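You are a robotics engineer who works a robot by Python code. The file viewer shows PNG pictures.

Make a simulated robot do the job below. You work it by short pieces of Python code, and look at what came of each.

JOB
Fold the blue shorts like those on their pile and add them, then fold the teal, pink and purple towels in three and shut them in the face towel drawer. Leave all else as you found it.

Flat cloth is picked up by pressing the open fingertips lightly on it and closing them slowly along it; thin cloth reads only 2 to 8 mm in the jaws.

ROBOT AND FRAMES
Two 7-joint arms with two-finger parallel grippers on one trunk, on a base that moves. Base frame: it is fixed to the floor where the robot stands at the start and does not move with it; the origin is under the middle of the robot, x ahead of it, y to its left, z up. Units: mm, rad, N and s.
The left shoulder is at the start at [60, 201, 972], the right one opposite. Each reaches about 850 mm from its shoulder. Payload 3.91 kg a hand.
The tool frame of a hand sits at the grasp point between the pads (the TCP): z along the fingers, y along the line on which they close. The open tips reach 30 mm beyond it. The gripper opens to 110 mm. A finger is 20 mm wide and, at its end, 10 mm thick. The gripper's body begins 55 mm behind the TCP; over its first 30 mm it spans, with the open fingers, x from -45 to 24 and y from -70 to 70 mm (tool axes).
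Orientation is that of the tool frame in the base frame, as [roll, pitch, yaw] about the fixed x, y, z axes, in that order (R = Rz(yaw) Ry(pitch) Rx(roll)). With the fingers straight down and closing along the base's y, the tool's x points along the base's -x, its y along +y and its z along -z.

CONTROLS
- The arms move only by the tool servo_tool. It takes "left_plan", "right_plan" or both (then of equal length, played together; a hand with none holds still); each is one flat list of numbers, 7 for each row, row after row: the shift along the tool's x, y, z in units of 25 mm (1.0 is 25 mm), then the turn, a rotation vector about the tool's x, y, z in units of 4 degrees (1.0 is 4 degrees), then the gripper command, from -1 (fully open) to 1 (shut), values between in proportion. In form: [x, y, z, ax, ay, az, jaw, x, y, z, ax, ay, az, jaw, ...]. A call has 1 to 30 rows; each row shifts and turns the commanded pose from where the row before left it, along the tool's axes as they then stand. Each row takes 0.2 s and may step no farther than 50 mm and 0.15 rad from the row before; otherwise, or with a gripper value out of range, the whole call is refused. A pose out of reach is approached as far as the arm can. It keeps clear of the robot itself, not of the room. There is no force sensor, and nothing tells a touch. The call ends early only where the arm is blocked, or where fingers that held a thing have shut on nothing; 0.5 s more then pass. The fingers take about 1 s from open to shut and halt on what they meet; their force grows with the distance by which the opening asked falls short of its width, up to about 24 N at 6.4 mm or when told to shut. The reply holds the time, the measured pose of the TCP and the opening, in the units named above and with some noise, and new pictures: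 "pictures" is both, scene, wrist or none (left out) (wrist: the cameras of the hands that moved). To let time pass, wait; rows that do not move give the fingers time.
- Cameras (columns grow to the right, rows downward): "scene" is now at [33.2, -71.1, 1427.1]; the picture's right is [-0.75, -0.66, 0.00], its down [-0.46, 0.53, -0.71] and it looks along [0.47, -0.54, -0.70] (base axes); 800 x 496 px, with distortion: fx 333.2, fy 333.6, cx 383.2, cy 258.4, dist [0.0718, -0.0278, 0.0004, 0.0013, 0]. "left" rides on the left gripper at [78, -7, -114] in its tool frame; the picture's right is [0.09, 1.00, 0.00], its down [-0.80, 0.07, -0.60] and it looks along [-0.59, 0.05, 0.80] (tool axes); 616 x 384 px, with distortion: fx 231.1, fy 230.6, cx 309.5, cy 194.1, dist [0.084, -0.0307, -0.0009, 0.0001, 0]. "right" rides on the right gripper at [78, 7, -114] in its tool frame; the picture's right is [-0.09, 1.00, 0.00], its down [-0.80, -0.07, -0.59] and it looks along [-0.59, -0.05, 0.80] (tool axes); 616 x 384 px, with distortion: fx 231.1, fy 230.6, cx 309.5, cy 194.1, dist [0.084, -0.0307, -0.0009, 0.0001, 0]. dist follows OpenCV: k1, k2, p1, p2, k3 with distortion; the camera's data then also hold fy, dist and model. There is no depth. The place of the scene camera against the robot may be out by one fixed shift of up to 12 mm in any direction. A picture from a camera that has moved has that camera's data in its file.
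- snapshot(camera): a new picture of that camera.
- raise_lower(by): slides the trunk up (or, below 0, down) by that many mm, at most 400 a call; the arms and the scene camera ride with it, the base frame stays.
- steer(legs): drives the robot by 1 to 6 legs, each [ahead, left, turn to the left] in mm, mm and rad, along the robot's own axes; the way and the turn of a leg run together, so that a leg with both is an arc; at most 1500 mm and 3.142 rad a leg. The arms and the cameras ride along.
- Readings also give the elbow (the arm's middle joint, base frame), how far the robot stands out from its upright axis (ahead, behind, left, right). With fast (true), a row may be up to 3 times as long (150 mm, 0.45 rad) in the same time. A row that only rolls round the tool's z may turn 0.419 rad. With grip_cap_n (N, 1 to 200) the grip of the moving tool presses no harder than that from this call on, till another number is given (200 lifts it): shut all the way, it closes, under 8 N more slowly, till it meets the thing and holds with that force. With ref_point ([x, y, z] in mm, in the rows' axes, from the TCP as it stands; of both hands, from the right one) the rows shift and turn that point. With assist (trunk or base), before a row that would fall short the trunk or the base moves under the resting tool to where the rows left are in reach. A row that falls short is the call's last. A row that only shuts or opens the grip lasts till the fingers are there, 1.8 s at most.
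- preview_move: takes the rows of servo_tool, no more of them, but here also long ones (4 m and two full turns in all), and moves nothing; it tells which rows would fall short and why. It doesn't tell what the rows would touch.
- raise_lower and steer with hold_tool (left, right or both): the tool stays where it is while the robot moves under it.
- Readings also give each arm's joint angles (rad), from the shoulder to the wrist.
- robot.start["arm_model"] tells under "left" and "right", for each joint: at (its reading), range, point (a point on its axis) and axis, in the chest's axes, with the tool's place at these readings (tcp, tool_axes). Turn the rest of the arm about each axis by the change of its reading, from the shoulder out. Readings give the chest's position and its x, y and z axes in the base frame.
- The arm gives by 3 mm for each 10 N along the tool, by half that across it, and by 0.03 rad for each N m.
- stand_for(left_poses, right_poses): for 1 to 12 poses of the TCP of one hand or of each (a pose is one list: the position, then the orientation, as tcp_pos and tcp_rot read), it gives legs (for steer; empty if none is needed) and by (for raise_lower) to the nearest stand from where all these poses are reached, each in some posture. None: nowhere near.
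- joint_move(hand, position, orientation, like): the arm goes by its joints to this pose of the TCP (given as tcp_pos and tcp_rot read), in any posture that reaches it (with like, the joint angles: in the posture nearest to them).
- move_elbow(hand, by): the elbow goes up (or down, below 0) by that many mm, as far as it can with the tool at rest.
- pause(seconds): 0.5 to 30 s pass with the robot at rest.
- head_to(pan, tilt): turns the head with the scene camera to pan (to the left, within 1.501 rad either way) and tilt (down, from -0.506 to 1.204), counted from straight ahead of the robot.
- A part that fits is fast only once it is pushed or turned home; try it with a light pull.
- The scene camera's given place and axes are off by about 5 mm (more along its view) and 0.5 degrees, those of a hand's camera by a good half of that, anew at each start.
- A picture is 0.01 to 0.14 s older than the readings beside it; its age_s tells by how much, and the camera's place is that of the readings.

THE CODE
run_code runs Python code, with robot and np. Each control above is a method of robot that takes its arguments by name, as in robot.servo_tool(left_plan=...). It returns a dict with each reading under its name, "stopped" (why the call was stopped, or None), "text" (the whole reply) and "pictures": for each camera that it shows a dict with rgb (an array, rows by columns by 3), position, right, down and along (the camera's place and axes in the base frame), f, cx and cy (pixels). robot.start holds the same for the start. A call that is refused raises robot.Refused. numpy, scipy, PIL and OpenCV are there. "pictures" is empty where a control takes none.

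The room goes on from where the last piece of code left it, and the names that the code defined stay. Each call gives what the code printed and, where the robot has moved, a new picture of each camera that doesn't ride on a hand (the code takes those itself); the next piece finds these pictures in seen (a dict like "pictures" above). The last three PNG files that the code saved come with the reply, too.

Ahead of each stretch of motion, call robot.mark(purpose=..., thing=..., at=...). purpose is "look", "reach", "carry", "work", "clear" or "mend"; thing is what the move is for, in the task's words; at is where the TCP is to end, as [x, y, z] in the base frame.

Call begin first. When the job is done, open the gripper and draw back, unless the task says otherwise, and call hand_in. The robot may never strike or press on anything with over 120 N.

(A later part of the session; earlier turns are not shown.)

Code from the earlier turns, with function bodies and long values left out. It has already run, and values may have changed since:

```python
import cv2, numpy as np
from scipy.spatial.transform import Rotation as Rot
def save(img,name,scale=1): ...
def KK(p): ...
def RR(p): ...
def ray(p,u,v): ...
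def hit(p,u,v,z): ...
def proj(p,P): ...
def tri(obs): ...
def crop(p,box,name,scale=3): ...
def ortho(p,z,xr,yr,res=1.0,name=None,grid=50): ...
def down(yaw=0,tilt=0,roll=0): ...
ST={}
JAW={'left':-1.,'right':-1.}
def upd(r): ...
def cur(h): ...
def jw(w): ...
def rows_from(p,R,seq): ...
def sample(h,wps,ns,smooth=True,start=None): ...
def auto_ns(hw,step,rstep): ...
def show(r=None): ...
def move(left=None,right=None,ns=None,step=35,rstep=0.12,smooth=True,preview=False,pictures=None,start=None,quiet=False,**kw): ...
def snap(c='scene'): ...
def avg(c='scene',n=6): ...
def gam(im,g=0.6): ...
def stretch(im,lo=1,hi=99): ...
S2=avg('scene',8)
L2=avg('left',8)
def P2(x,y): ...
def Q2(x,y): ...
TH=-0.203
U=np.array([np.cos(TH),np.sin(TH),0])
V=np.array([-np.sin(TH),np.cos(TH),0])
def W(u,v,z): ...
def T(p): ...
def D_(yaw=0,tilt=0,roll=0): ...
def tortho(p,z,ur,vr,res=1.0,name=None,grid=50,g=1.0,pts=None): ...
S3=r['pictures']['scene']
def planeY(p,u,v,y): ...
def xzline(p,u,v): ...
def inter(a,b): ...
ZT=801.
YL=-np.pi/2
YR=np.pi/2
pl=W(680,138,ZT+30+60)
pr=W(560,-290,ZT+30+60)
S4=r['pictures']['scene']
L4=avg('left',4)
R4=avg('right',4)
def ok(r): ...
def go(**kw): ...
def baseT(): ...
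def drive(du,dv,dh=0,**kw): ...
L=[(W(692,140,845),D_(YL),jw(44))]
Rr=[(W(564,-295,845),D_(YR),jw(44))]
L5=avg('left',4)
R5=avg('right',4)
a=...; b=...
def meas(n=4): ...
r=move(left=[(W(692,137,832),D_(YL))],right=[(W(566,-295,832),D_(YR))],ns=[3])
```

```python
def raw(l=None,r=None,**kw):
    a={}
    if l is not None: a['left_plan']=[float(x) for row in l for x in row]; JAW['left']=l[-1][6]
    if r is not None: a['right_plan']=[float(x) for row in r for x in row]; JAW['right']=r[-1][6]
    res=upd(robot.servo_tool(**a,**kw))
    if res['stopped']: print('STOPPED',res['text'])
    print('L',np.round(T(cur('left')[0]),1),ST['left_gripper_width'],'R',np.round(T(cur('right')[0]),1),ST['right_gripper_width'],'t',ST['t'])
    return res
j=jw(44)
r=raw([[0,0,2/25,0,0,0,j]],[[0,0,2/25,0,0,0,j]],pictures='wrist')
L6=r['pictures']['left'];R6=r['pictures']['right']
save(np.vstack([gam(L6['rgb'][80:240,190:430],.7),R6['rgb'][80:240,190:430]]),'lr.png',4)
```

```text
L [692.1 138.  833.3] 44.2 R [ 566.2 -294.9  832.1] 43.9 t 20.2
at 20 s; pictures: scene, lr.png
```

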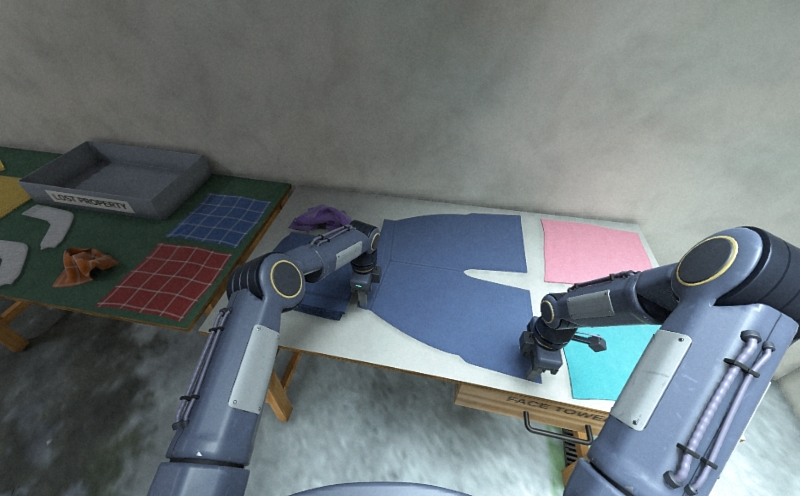

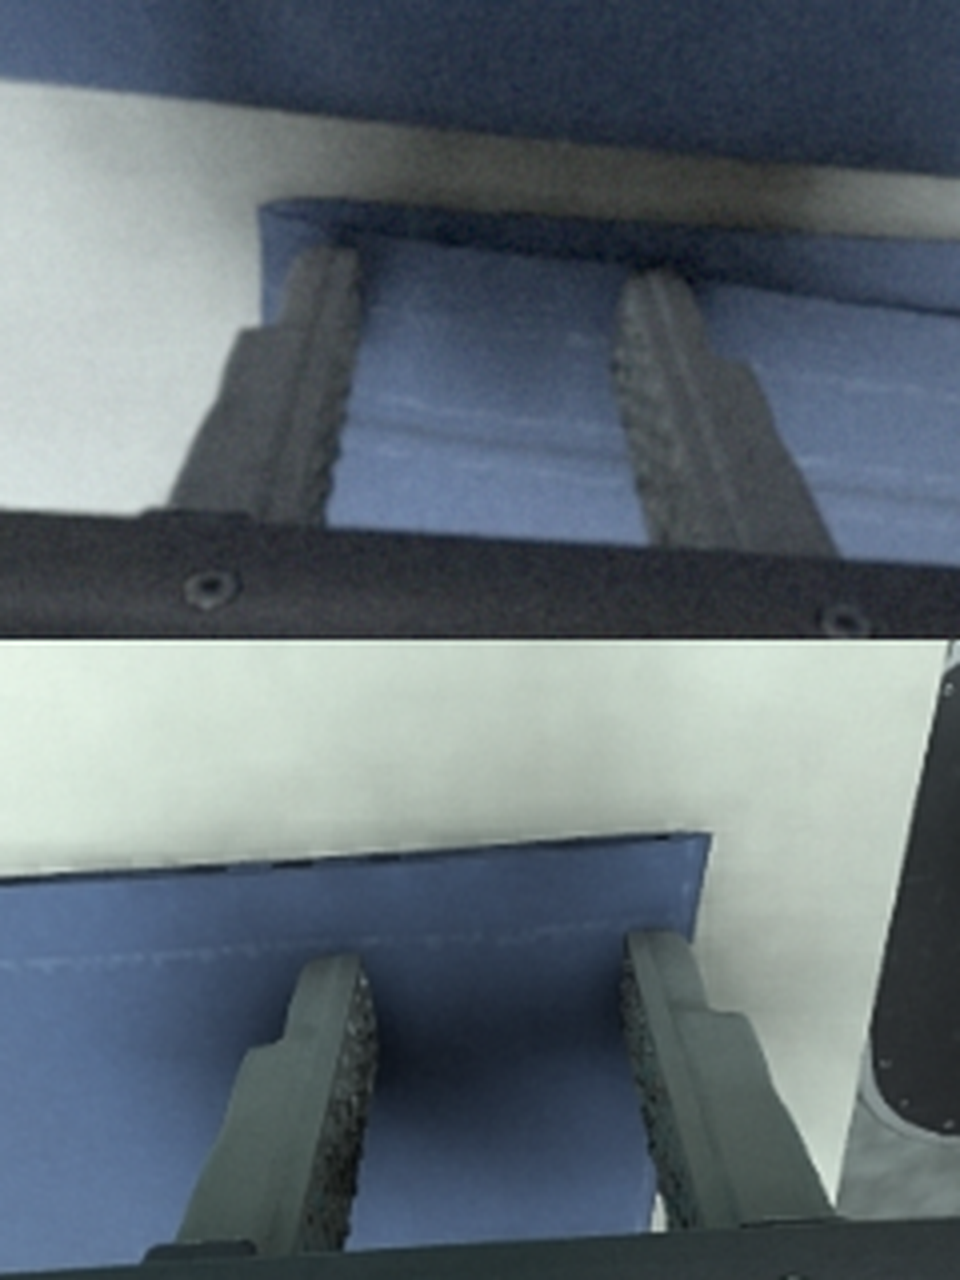

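```python
def closing(w0,n=8): return [[0,0,0,0,0,0,j] for j in np.linspace(jw(w0),1,n+1)[1:]]+[[0,0,0,0,0,0,1]]
r=raw(closing(44),closing(44),pictures='wrist')
def wr(r,name='lr.png',box=(170,60,450,260),s=3.5):
    ims=[]
    for h,g in(('left',.7),('right',.9)):
        if h in r['pictures']: ims.append(gam(r['pictures'][h]['rgb'][box[1]:box[3],box[0]:box[2]],g))
    save(np.vstack(ims),name,s)
wr(r)
```

```text
L [693.  137.2 833.6] 4.8 R [ 566.6 -294.7  832.1] 2.4 t 24.6
at 25 s; pictures: scene, lr.png
```

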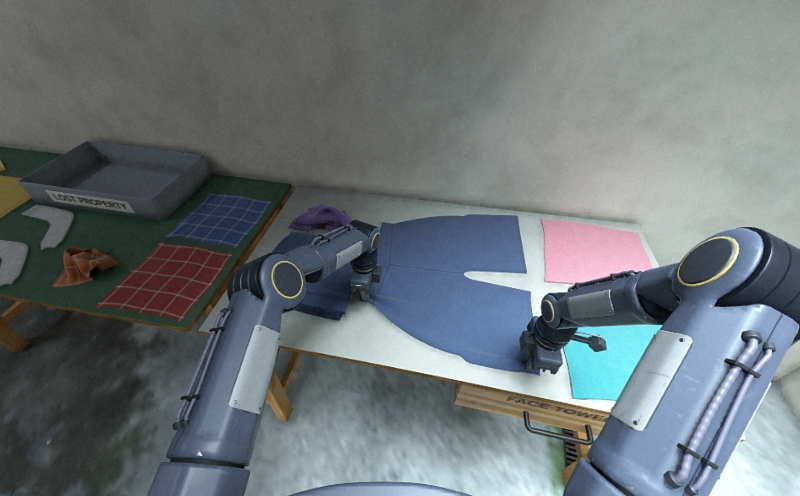

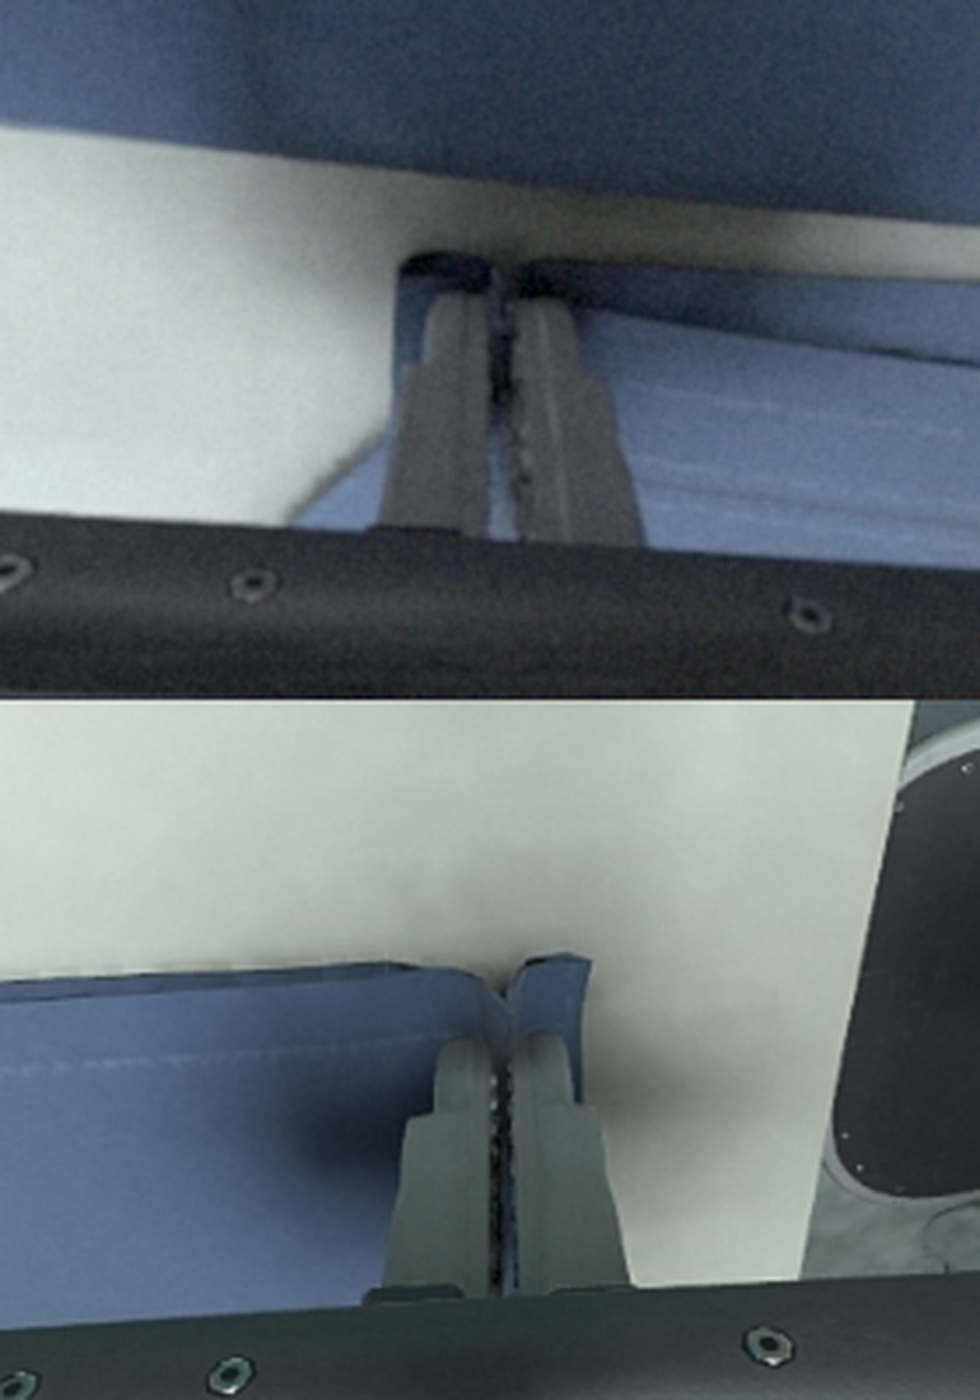

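```python
robot.mark(purpose="work", thing="blue shorts, fold leg on leg", at=list(map(float,W(800,132,845))))
L=[(W(680,136,858),None),(W(543,132,885),None)];Rr=[(W(554,-296,858),None),(W(416,-300,885),None)]
r=go(left=L,right=Rr,ns=[2,8],pictures='both')
S=r['pictures']['scene']; wr(r,box=(0,0,616,384),s=1.6)
tortho(S,803,(380,1200),(-500,400),0.9,'o1.png');
```

```text
preview 10 : every row is in reach
left at [557.7  20.4 882.3] err [-0.8  0.6 -2.7] rerr 0.003 w 4.8
right at [ 347.3 -377.6  884.3] err [ 0.3  0.1 -0.7] rerr 0.005 w 2.4
at 27 s; pictures: scene, lr.png, o1.png
```

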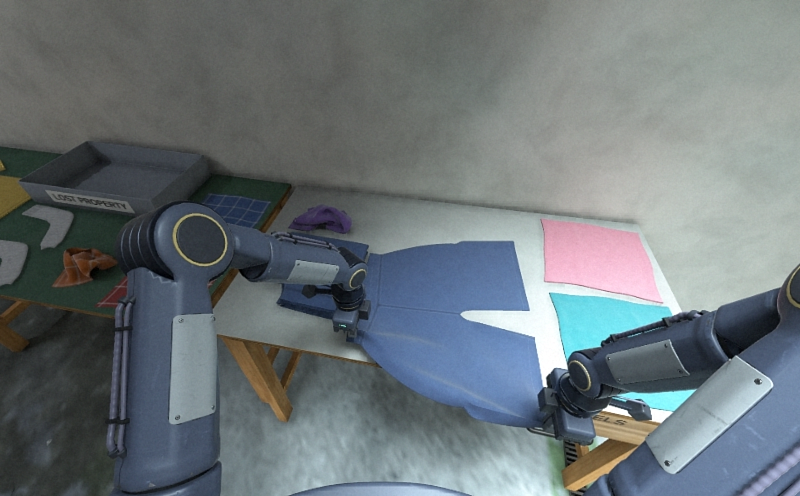

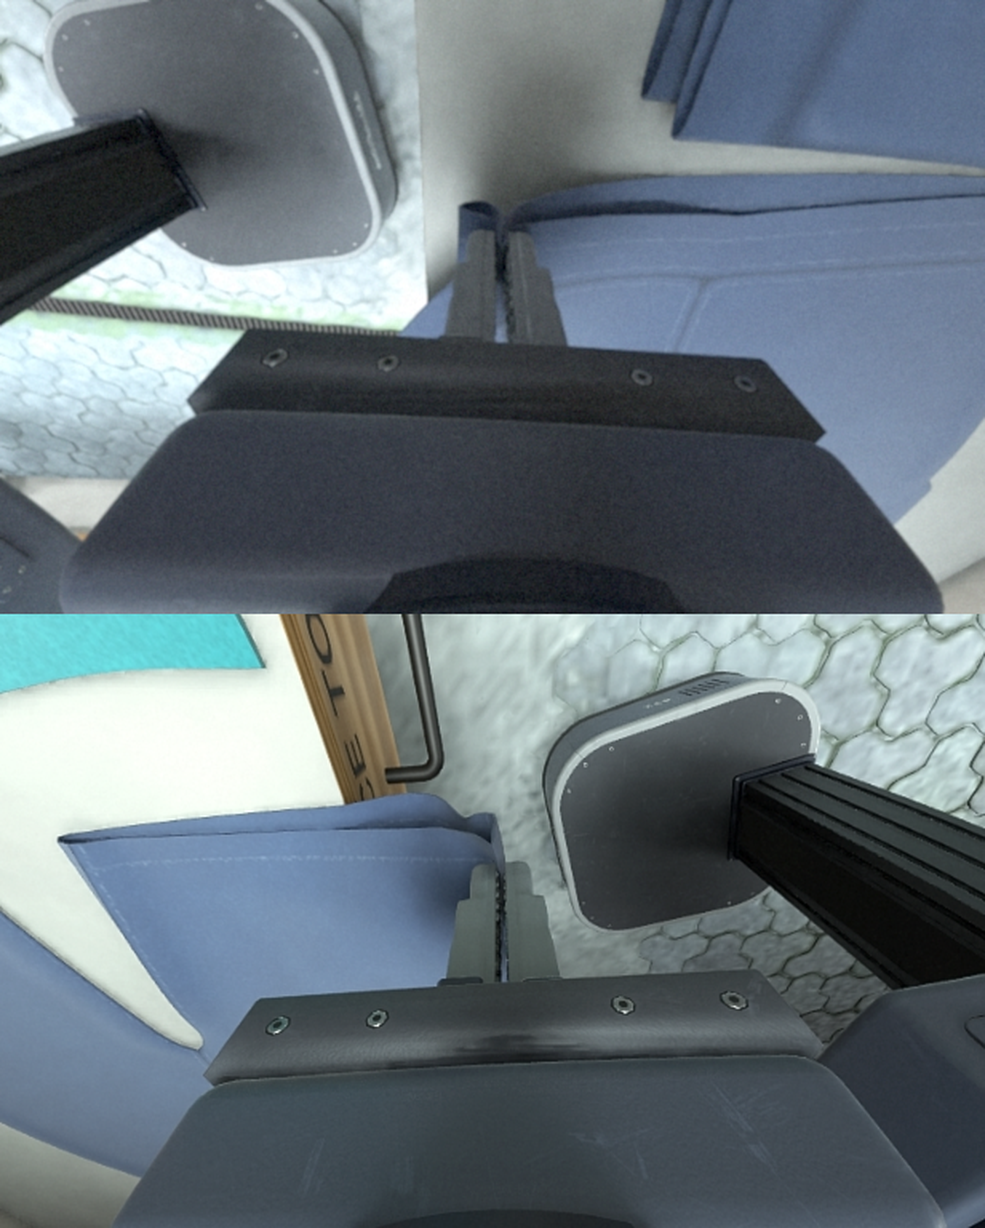

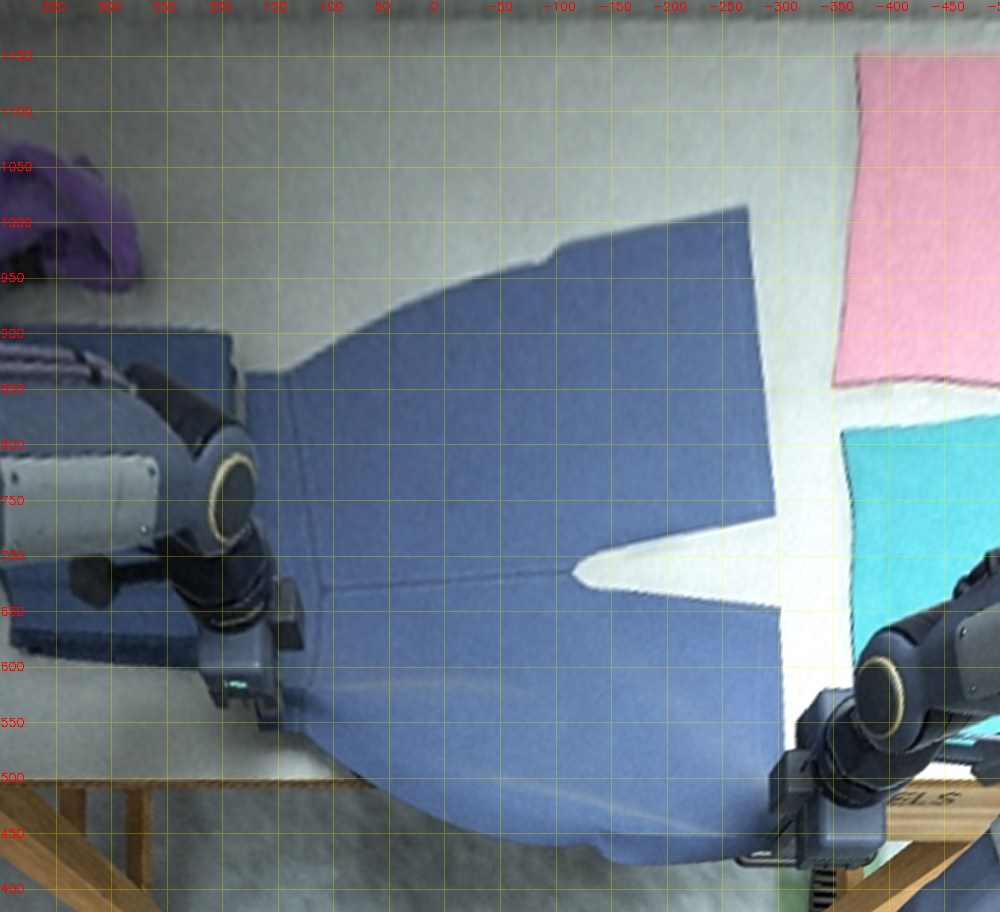

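```python
from scipy.optimize import least_squares
ZT=801.
def tpix(p,u,v,z): return proj(p,W(u,v,z))[0]
def refine(p,uv,win=3):
    g=cv2.cvtColor(p['rgb'],cv2.COLOR_RGB2GRAY).astype(np.float32)
    c=np.array([[uv]],np.float32); cv2.cornerSubPix(g,c,(win,win),(-1,-1),(3,40,0.01)); return c[0,0]
# scene pixels from the plan view of S2/S3 (z=804/805); true points from the hand cameras
pts=[(S3,tpix(S3,531,-304,805),hit(R4,346,96,803)),
     (S2,tpix(S2,808,-303,804),hit(R4,14.5,119.5,803)),
     (S2,tpix(S2,841,-118,804),hit(R4,108,261.5,803)),
     (S2,tpix(S2,842,108,804),hit(L4,475,186,803)),
     (S2,tpix(S2,652,168,804),hit(L4,299.5,114,807)),
     (S2,np.array([221.4,311.8]),hit(L2,355.2,55.8,801)),
     (S4,tpix(S4,814,-355,804),None)]
pts=pts[:-1]
for p,uv,X in pts: print(np.round(T(hit(p,*uv,X[2])),1),np.round(T(X),1))
def corr(p,x):
    q=dict(p); M=RR(p)@Rot.from_rotvec(x[3:]).as_matrix()
    q['right'],q['down'],q['along']=M[:,0],M[:,1],M[:,2]; q['position']=np.array(p['position'])+RR(p)@x[:3]; return q
def res(x):
    e=[(hit(corr(p,x),*uv,X[2])-X)[:2]/2.5 for p,uv,X in pts]
    return np.concatenate(e+[x[:3]/8,x[3:]/0.008])
sol=least_squares(res,np.zeros(6),x_scale=[1,1,1,.001,.001,.001]); XC=sol.x; print(XC,np.round(res(XC)*2.5,1))
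def C(p): return corr(p,XC)
S=C(avg('scene',4))
tortho(S,803,(580,1080),(-380,260),0.5,'o1.png');
```

```text
[ 532.2 -304.8  803. ] [ 527.7 -315.4  803. ]
[ 809.  -303.4  803. ] [ 805.1 -317.3  803. ]
[ 842.  -118.2  803. ] [ 838.4 -131.2  803. ]
[843.  108.1 803. ] [846.6  99.6 803. ]
[649.7 167.4 807. ] [658.5 159.  807. ]
[498.6 552.9 801. ] [499.4 547.5 801. ]
[ 5.26092563e+00  1.90622994e-02 -6.33750956e+00  1.60518194e-04
  4.58148885e-03  7.15512970e-03] [ 0.9  0.   1.8  0.9  3.5  0.3 -2.  -1.9 -7.3  1.2  3.5 -0.   1.6  0.
 -2.   0.1  1.4  2.2]
at 28 s; pictures: o1.png
```

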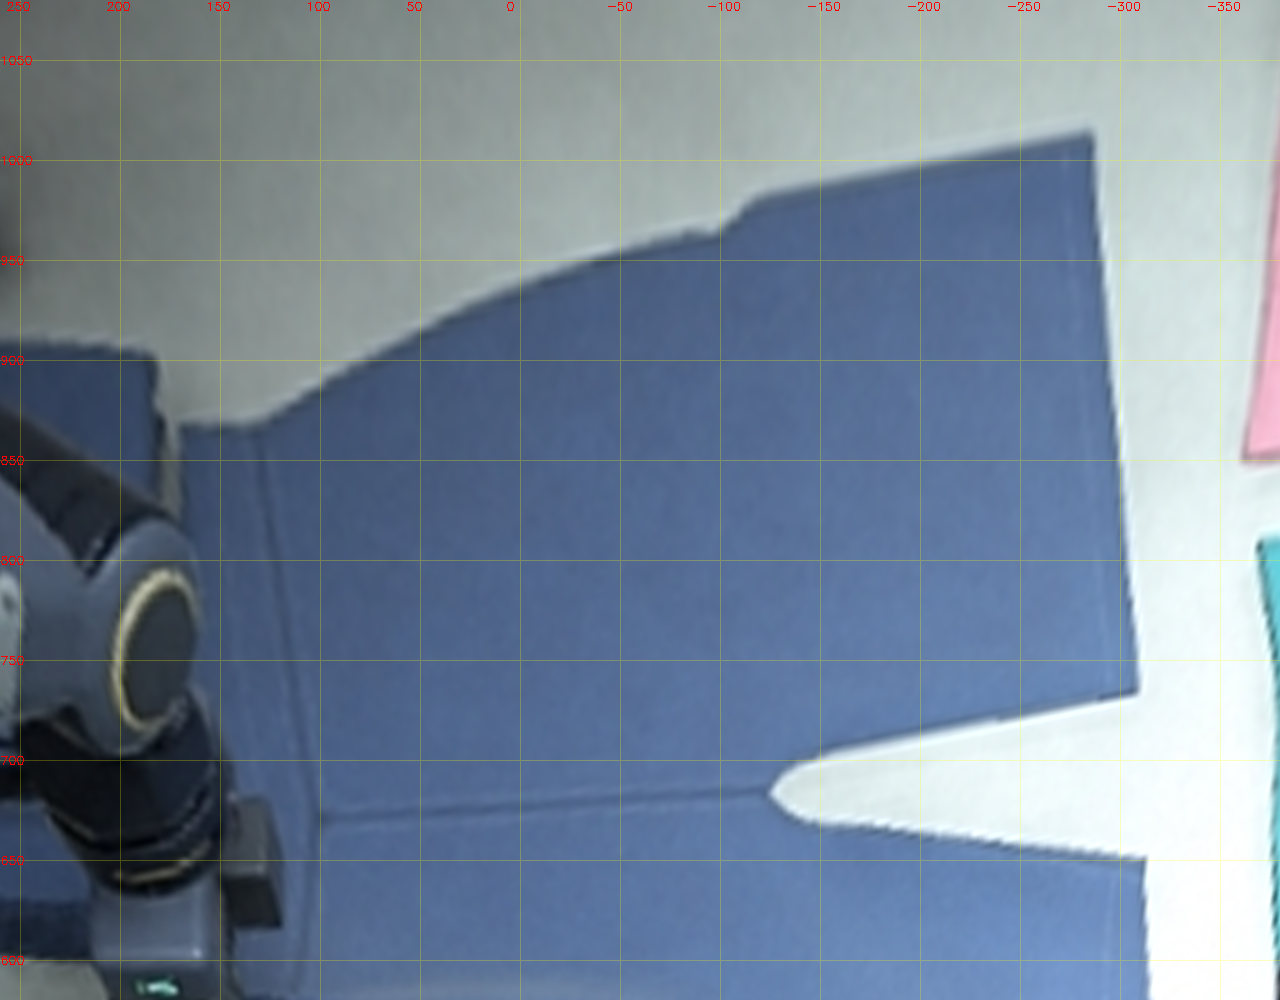

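```python
R7=avg('right',3);L7=avg('left',3)
print(T(hit(R7,58/1.6,(838-614)/1.6,803)),T(hit(R7,203/1.6,(1050-614)/1.6,803)),T(hit(L7,712/1.6,278/1.6,804)),T(hit(L7,745/1.6,212/1.6,804)))
print(T(cur('left')[0]),T(cur('right')[0]))
save(np.vstack([gam(L7['rgb'][80:240,240:480],.7),R7['rgb'][80:240,140:380]]),'lr.png',4.5)
save(np.ascontiguousarray(S['rgb'][290:460,320:600]),'a.png',4.5)
```

```text
[ 647.59484227 -312.81022669  803.        ] [ 673.93067041 -127.73677534  803.        ] [673.23802198 104.7842879  804.        ] [672.13275057 145.0714491  804.        ]
[542.13546159 132.4182438  882.3       ] [ 416.29601701 -299.82774425  884.3       ]
at 28 s; pictures: lr.png, a.png
```

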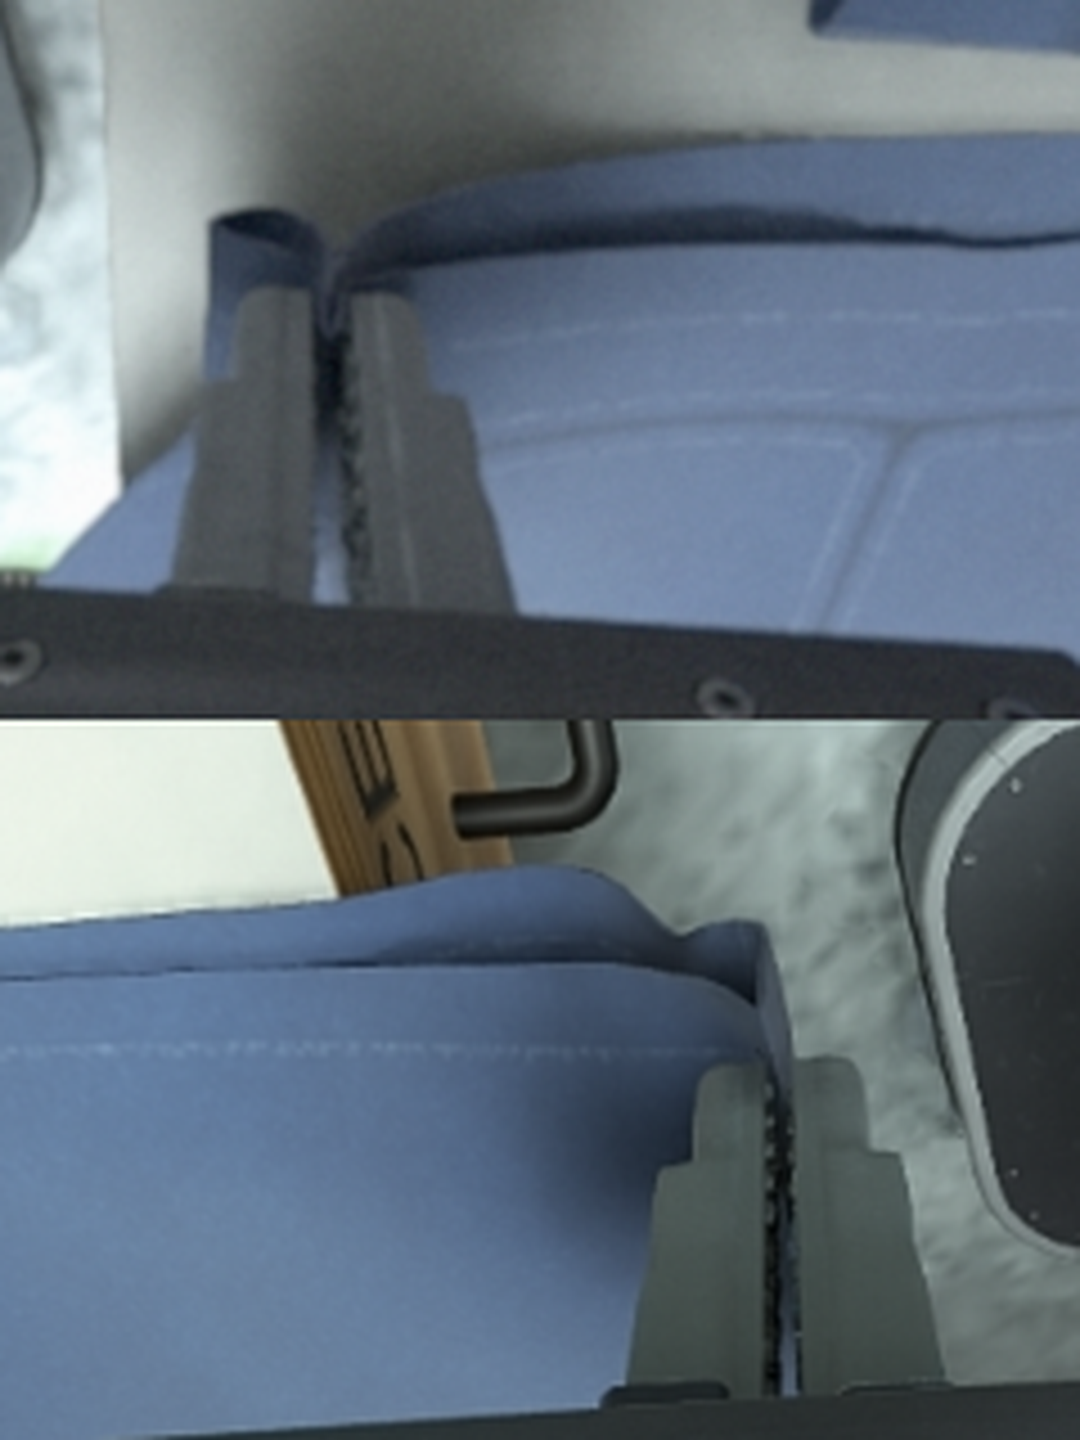

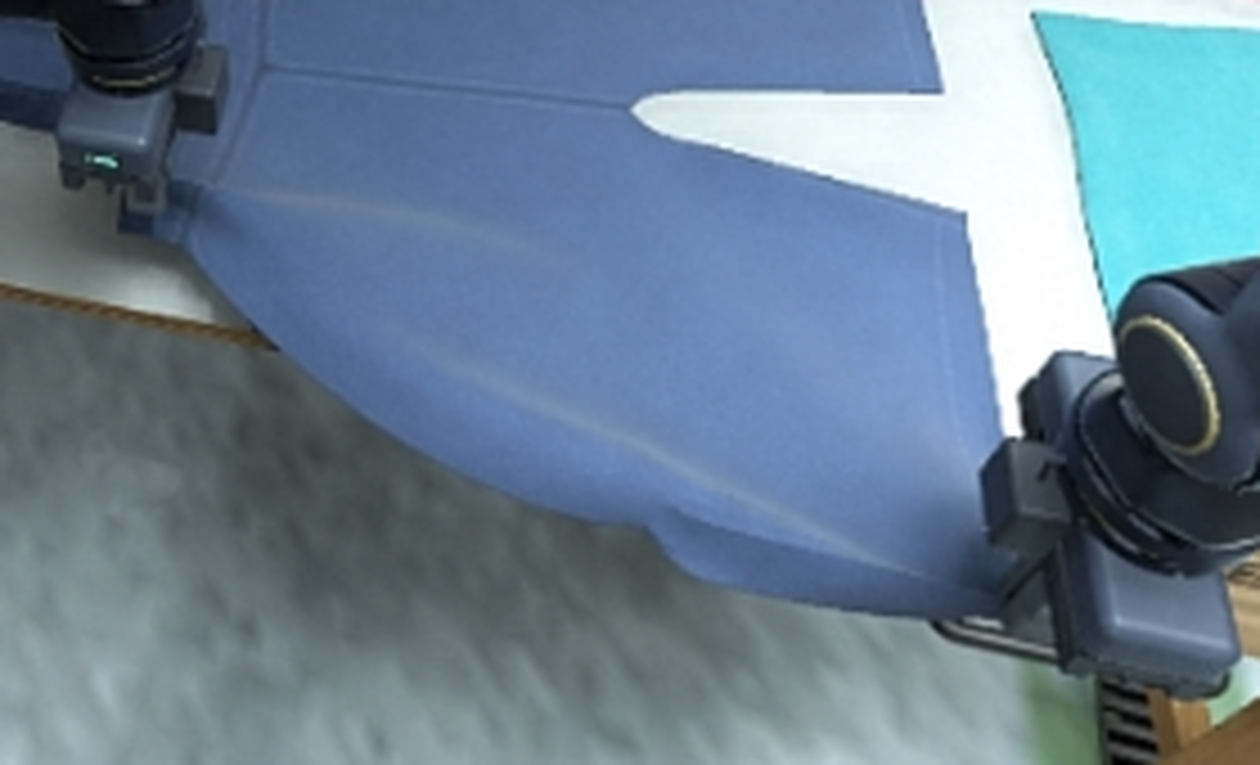

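```python
def TB(yaw,back=0,side=0): return Rot.from_rotvec(U*side)*Rot.from_rotvec(V*back)*D_(yaw)
def tip(u,v,h,R,j=None): return (W(u,v,ZT+h)-30*R.apply([0,0,1]),R,j)
def tipnow(hd):
    p,R=cur(hd); t=T(p+30*R.apply([0,0,1])); t[2]-=ZT; return np.round(t,1)
L=[tip(575,133,88,TB(YL,.08)),tip(620,135,112,TB(YL,.17)),tip(672,137,120,TB(YL,.25))]
Rr=[tip(480,-298,160,TB(YR,.08)),tip(575,-294,228,TB(YR,.17)),tip(688,-288,250,TB(YR,.25))]
r=go(left=L,right=Rr,ns=[4,4,4]); print(tipnow('left'),tipnow('right'))
r=drive(250,-10,hold_tool='both'); print(tipnow('left'),tipnow('right')); show()
r={'pictures':{'left':snap('left'),'right':snap('right')}}; wr(r,box=(0,0,616,384),s=1.6)
```

```text
preview 12 : every row is in reach
left at [695.3  -4.2 949.7] err [ 2.2 -1.4 -0.4] rerr 0.003 w 4.8
right at [ 622.6 -421.9 1080.6] err [-0.5  0.4  0.5] rerr 0.007 w 2.4
[674.4 136.1 119.7] [ 687.5 -287.9  250.5]
base(T) [ 3.17334e+02 -3.72880e+01  2.06000e-01] L [683.7 137.9 949.7] R [ 699.3 -286.7 1080.6]
[676.2 137.9 119.7] [ 691.9 -286.8  250.5]
left [697.5  -2.8 949.7] rot [-2.889e+00 -2.000e-03  1.368e+00] w 4.8 elb [592.0, 167.0, 1352.0] q [-0.079, 0.744, 0.293, 1.822, -0.555, 1.068, -1.009]
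right [ 627.1 -421.8 1080.6] rot [ 2.894 -0.003 -1.771] w 2.4 elb [398.0, -429.0, 1425.0] q [0.279, 0.103, 0.091, 1.916, -0.356, 1.332, -1.393]
base [303.3, -100.5, 0.003] trunk [-556.0, 34.0] out [500.0, 290.0, 340.0, 430.0] t 36.6
at 37 s; pictures: scene, lr.png
```

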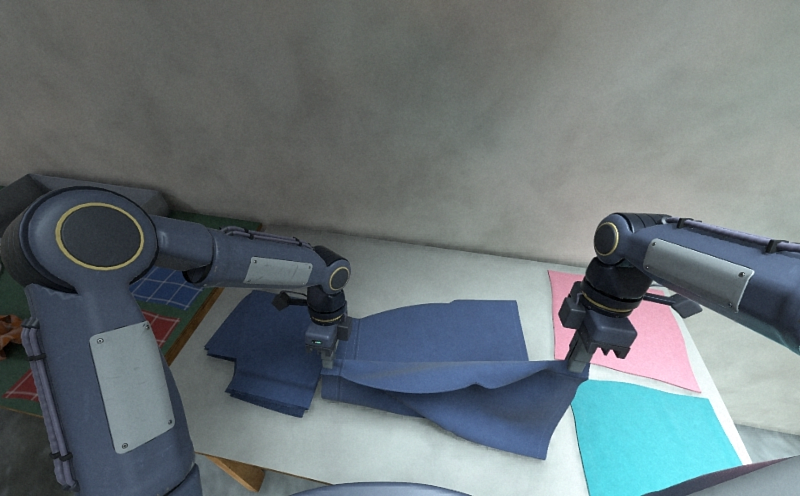

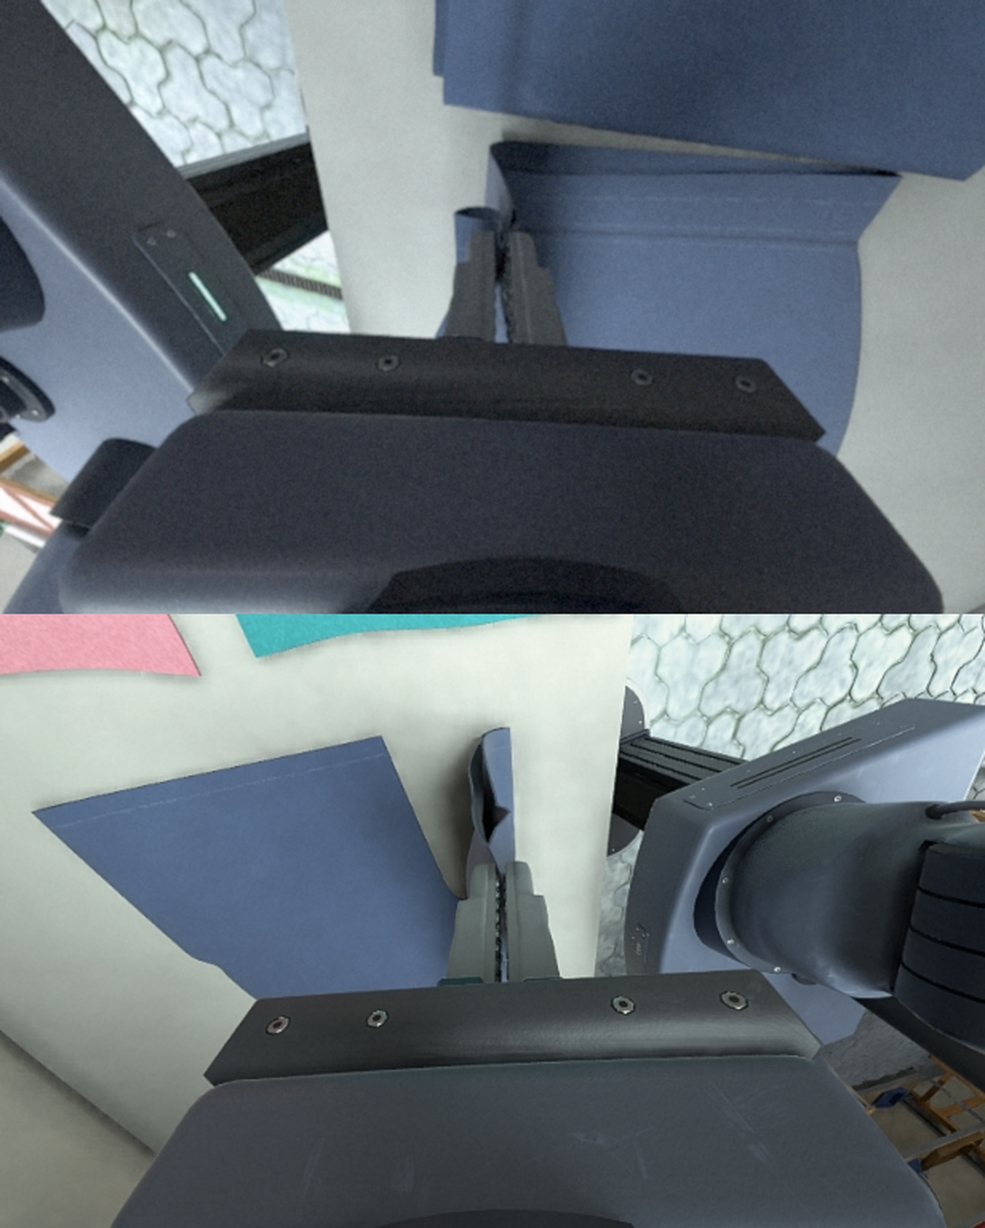

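```python
S=C(avg('scene',4));R8=r['pictures']['right'];L8=r['pictures']['left']
print('hem outer',T(hit(R8,33/1.6,(811-614)/1.6,803)),'hem inner',T(hit(R8,382/1.6,(737-614)/1.6,803)),'waist',T(hit(L8,900/1.6,176/1.6,808)))
tortho(S,803,(560,1080),(-400,260),0.55,'o1.png')
Lw=[tip(735,140,100,TB(YL+.03,.40)),tip(782,142,58,TB(YL+.05,.5)),tip(803,143,14,TB(YL+.06,.55))]
Rw=[tip(810,-283,215,TB(YR+.03,.25)),tip(915,-277,125,TB(YR+.05,.22)),tip(970,-272,14,TB(YR+.07,.2))]
move(left=Lw,right=Rw,ns=[4,5,5],preview=True)
```

```text
hem outer [1013.25284358 -285.05656087  803.        ] hem inner [ 732.75164854 -308.74910628  803.        ] waist [863.6632922  170.81374919 808.        ]
preview 14 : every row is in reach
at 38 s; pictures: scene, o1.png
```

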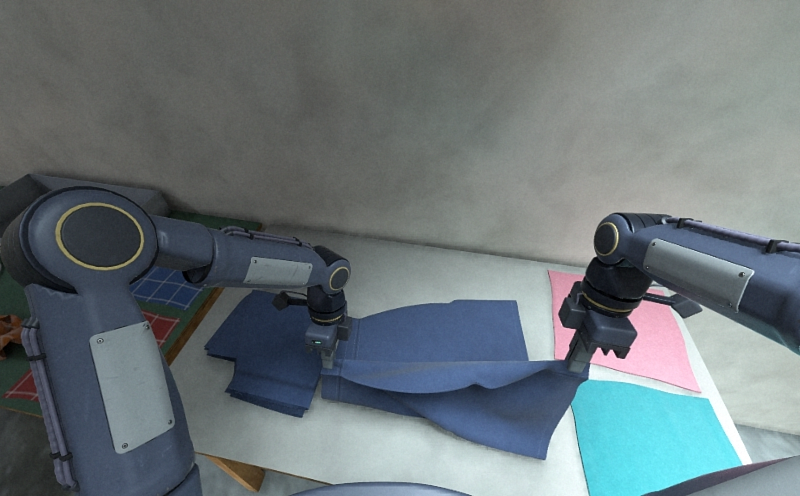

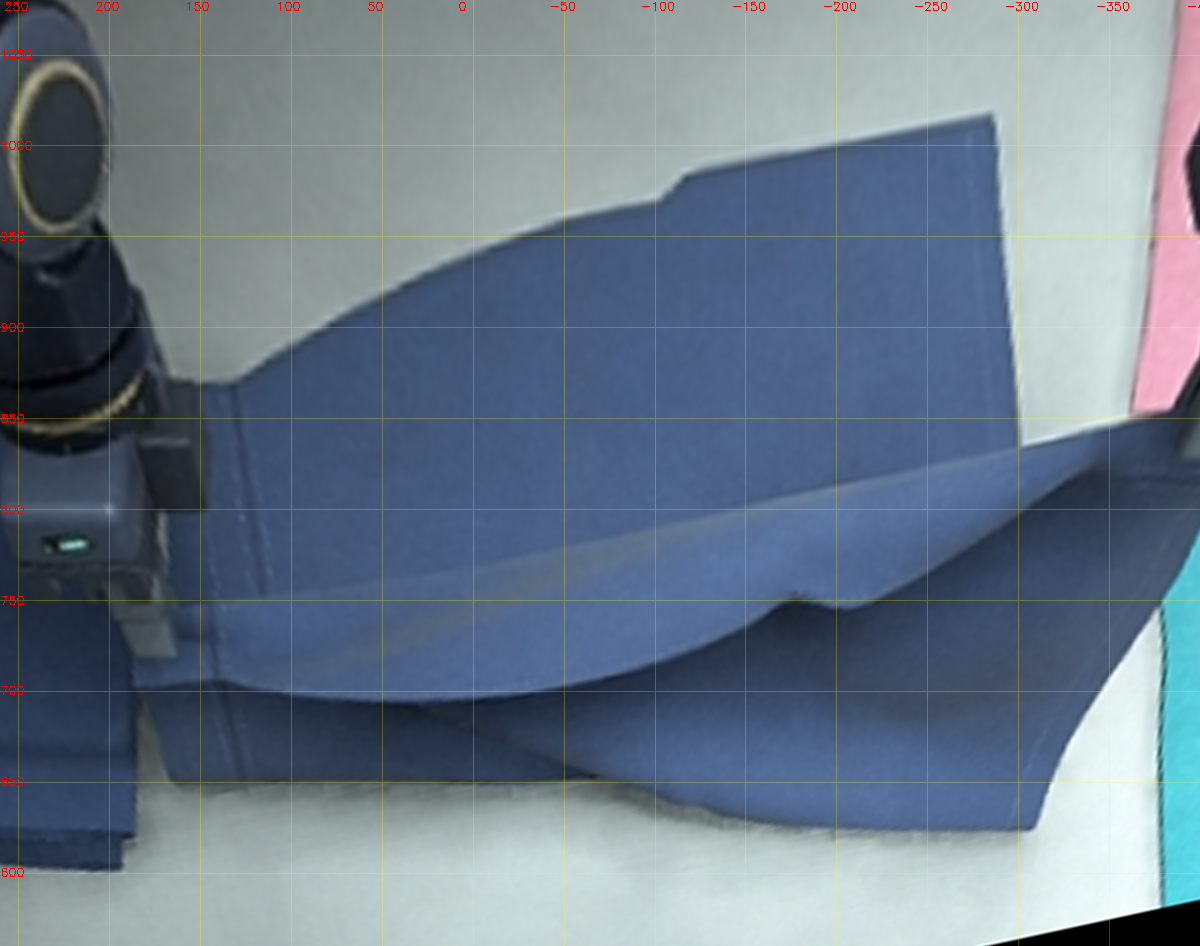

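```python
Lw=[tip(735,140,100,TB(YL+.03,.40)),tip(783,143,58,TB(YL+.05,.52)),tip(806,145,16,TB(YL+.06,.6))]
Rw=[tip(810,-282,215,TB(YR+.03,.25)),tip(915,-275,125,TB(YR+.05,.24)),tip(970,-269,16,TB(YR+.07,.22))]
r=go(left=Lw,right=Rw,ns=[4,5,5],pictures='both'); print(tipnow('left'),tipnow('right'))
S=C(r['pictures']['scene']); wr(r,box=(0,0,616,384),s=1.6)
tortho(S,806,(560,1080),(-400,260),0.55,'o1.png');
```

```text
preview 14 : every row is in reach
left at [834.9 -24.5 841.8] err [-0.4 -0.6  0. ] rerr 0.005 w 4.8
right at [ 902.3 -461.2  845.6] err [ 0.  -0.8 -0.7] rerr 0.002 w 2.4
[805.8 144.4  16. ] [ 970.2 -269.8   15.3]
at 41 s; pictures: scene, lr.png, o1.png
```

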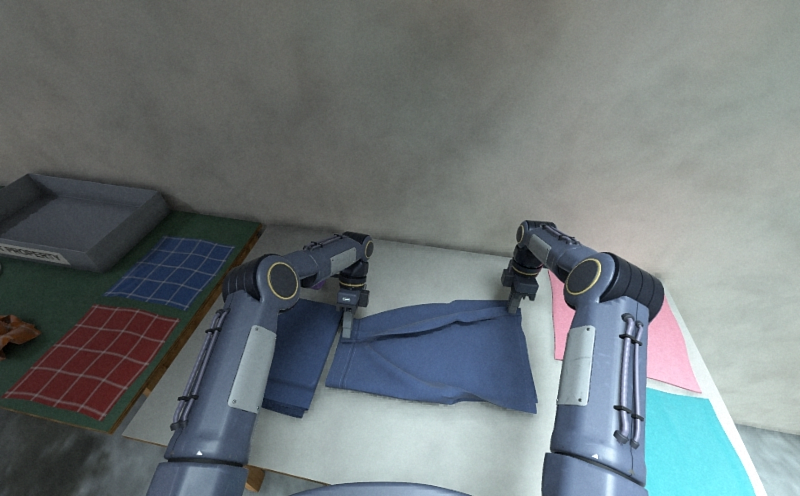

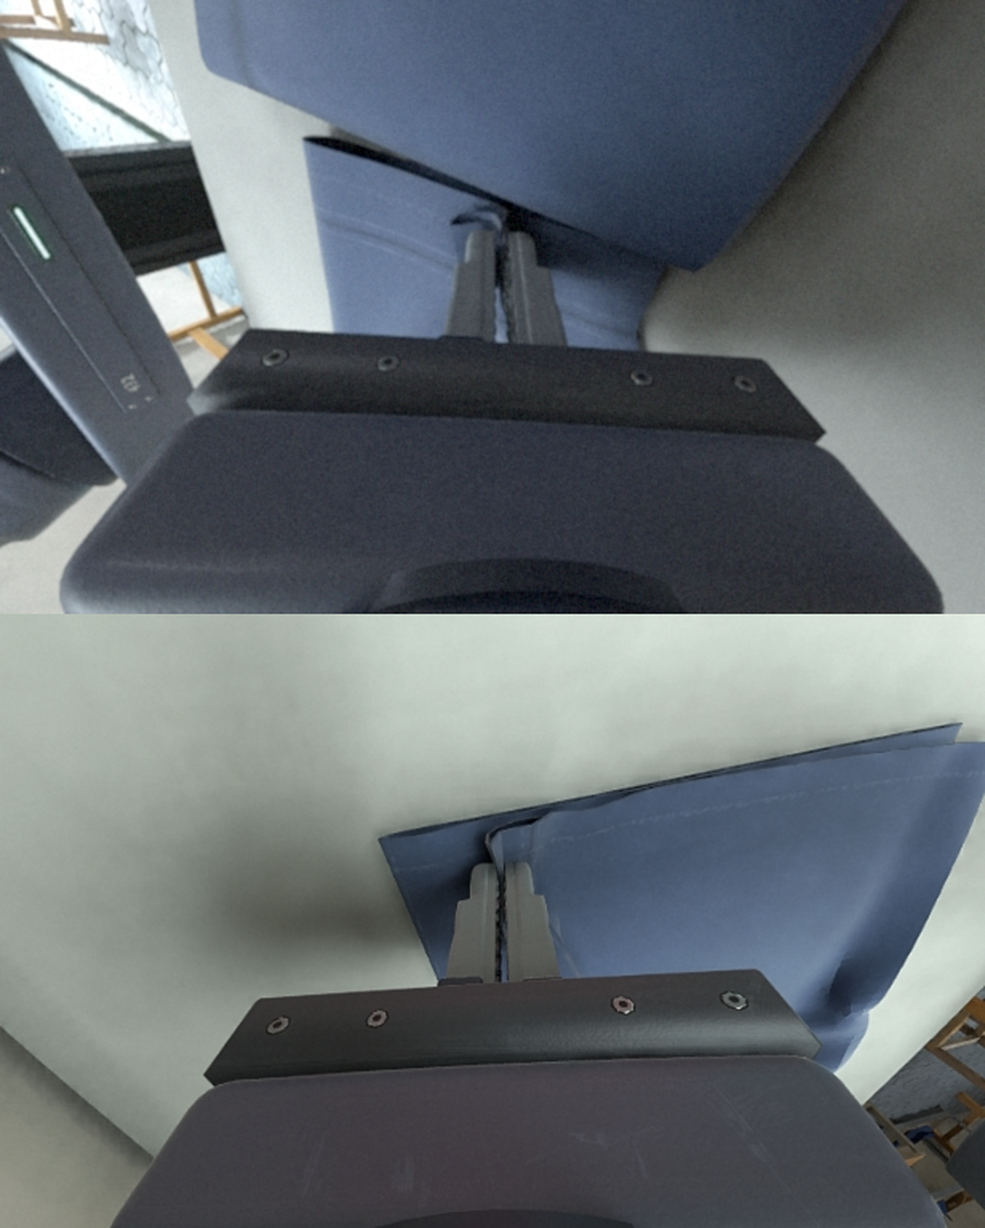

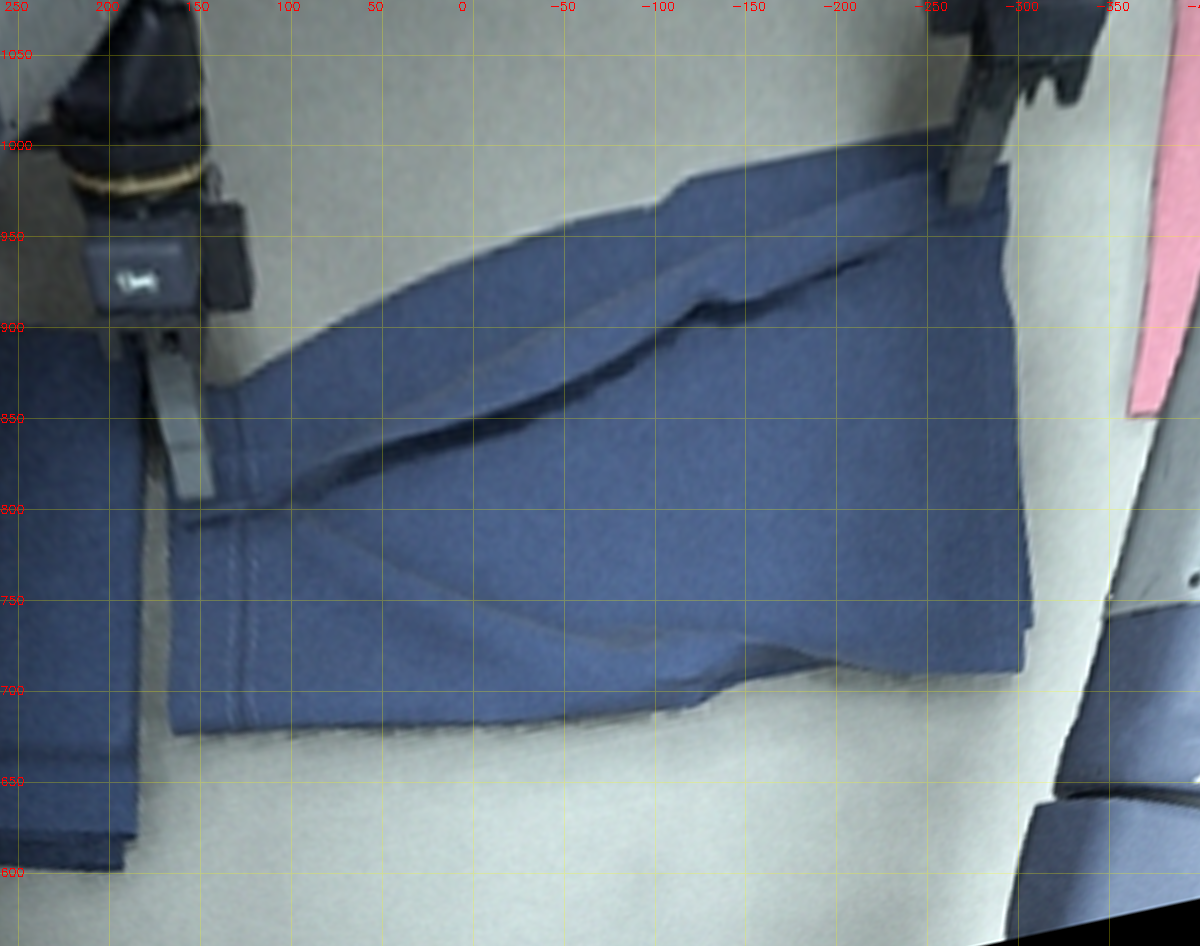

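```python
r=go(right=[tip(987,-269,14,TB(YR+.07,.15))],left=[tip(808,145,14,TB(YL+.06,.6))],ns=[2])
robot.mark(purpose="clear", thing="blue shorts", at=list(map(float,W(900,130,930))))
j=jw(30)
Lw=[tip(815,145,16,TB(YL+.06,.55),j),tip(862,147,20,TB(YL+.06,.35),j),tip(880,140,90,TB(YL+.06,.1),j)]
Rw=[tip(994,-269,15,TB(YR+.07,.12),j),tip(1035,-266,18,TB(YR+.07,-.08),j),tip(1020,-262,100,TB(YR+.07,-.1),j)]
r=go(left=Lw,right=Rw,ns=[4,4,3],pictures='both'); print(tipnow('left'),tipnow('right'))
S=C(r['pictures']['scene']); wr(r,box=(0,0,616,384),s=1.6)
tortho(S,806,(560,1080),(-400,260),0.55,'o1.png');
```

```text
preview 2 : every row is in reach
left at [837.8 -24.2 839.9] err [0.6 0.1 0.1] rerr 0.007 w 4.8
right at [ 916.5 -462.6  845.1] err [-0.4  0.8  0.4] rerr 0.003 w 2.4
preview 11 : every row is in reach
left at [892.5 -40.2 921.1] err [-0.6  0.7  0.2] rerr 0.007 w 30.4
right at [ 942.8 -462.   930.7] err [-0.5 -0.3 -0.2] rerr 0.004 w 30.3
[879.4 140.4  90.2] [1019.6 -262.5   99.8]
at 45 s; pictures: scene, lr.png, o1.png
```

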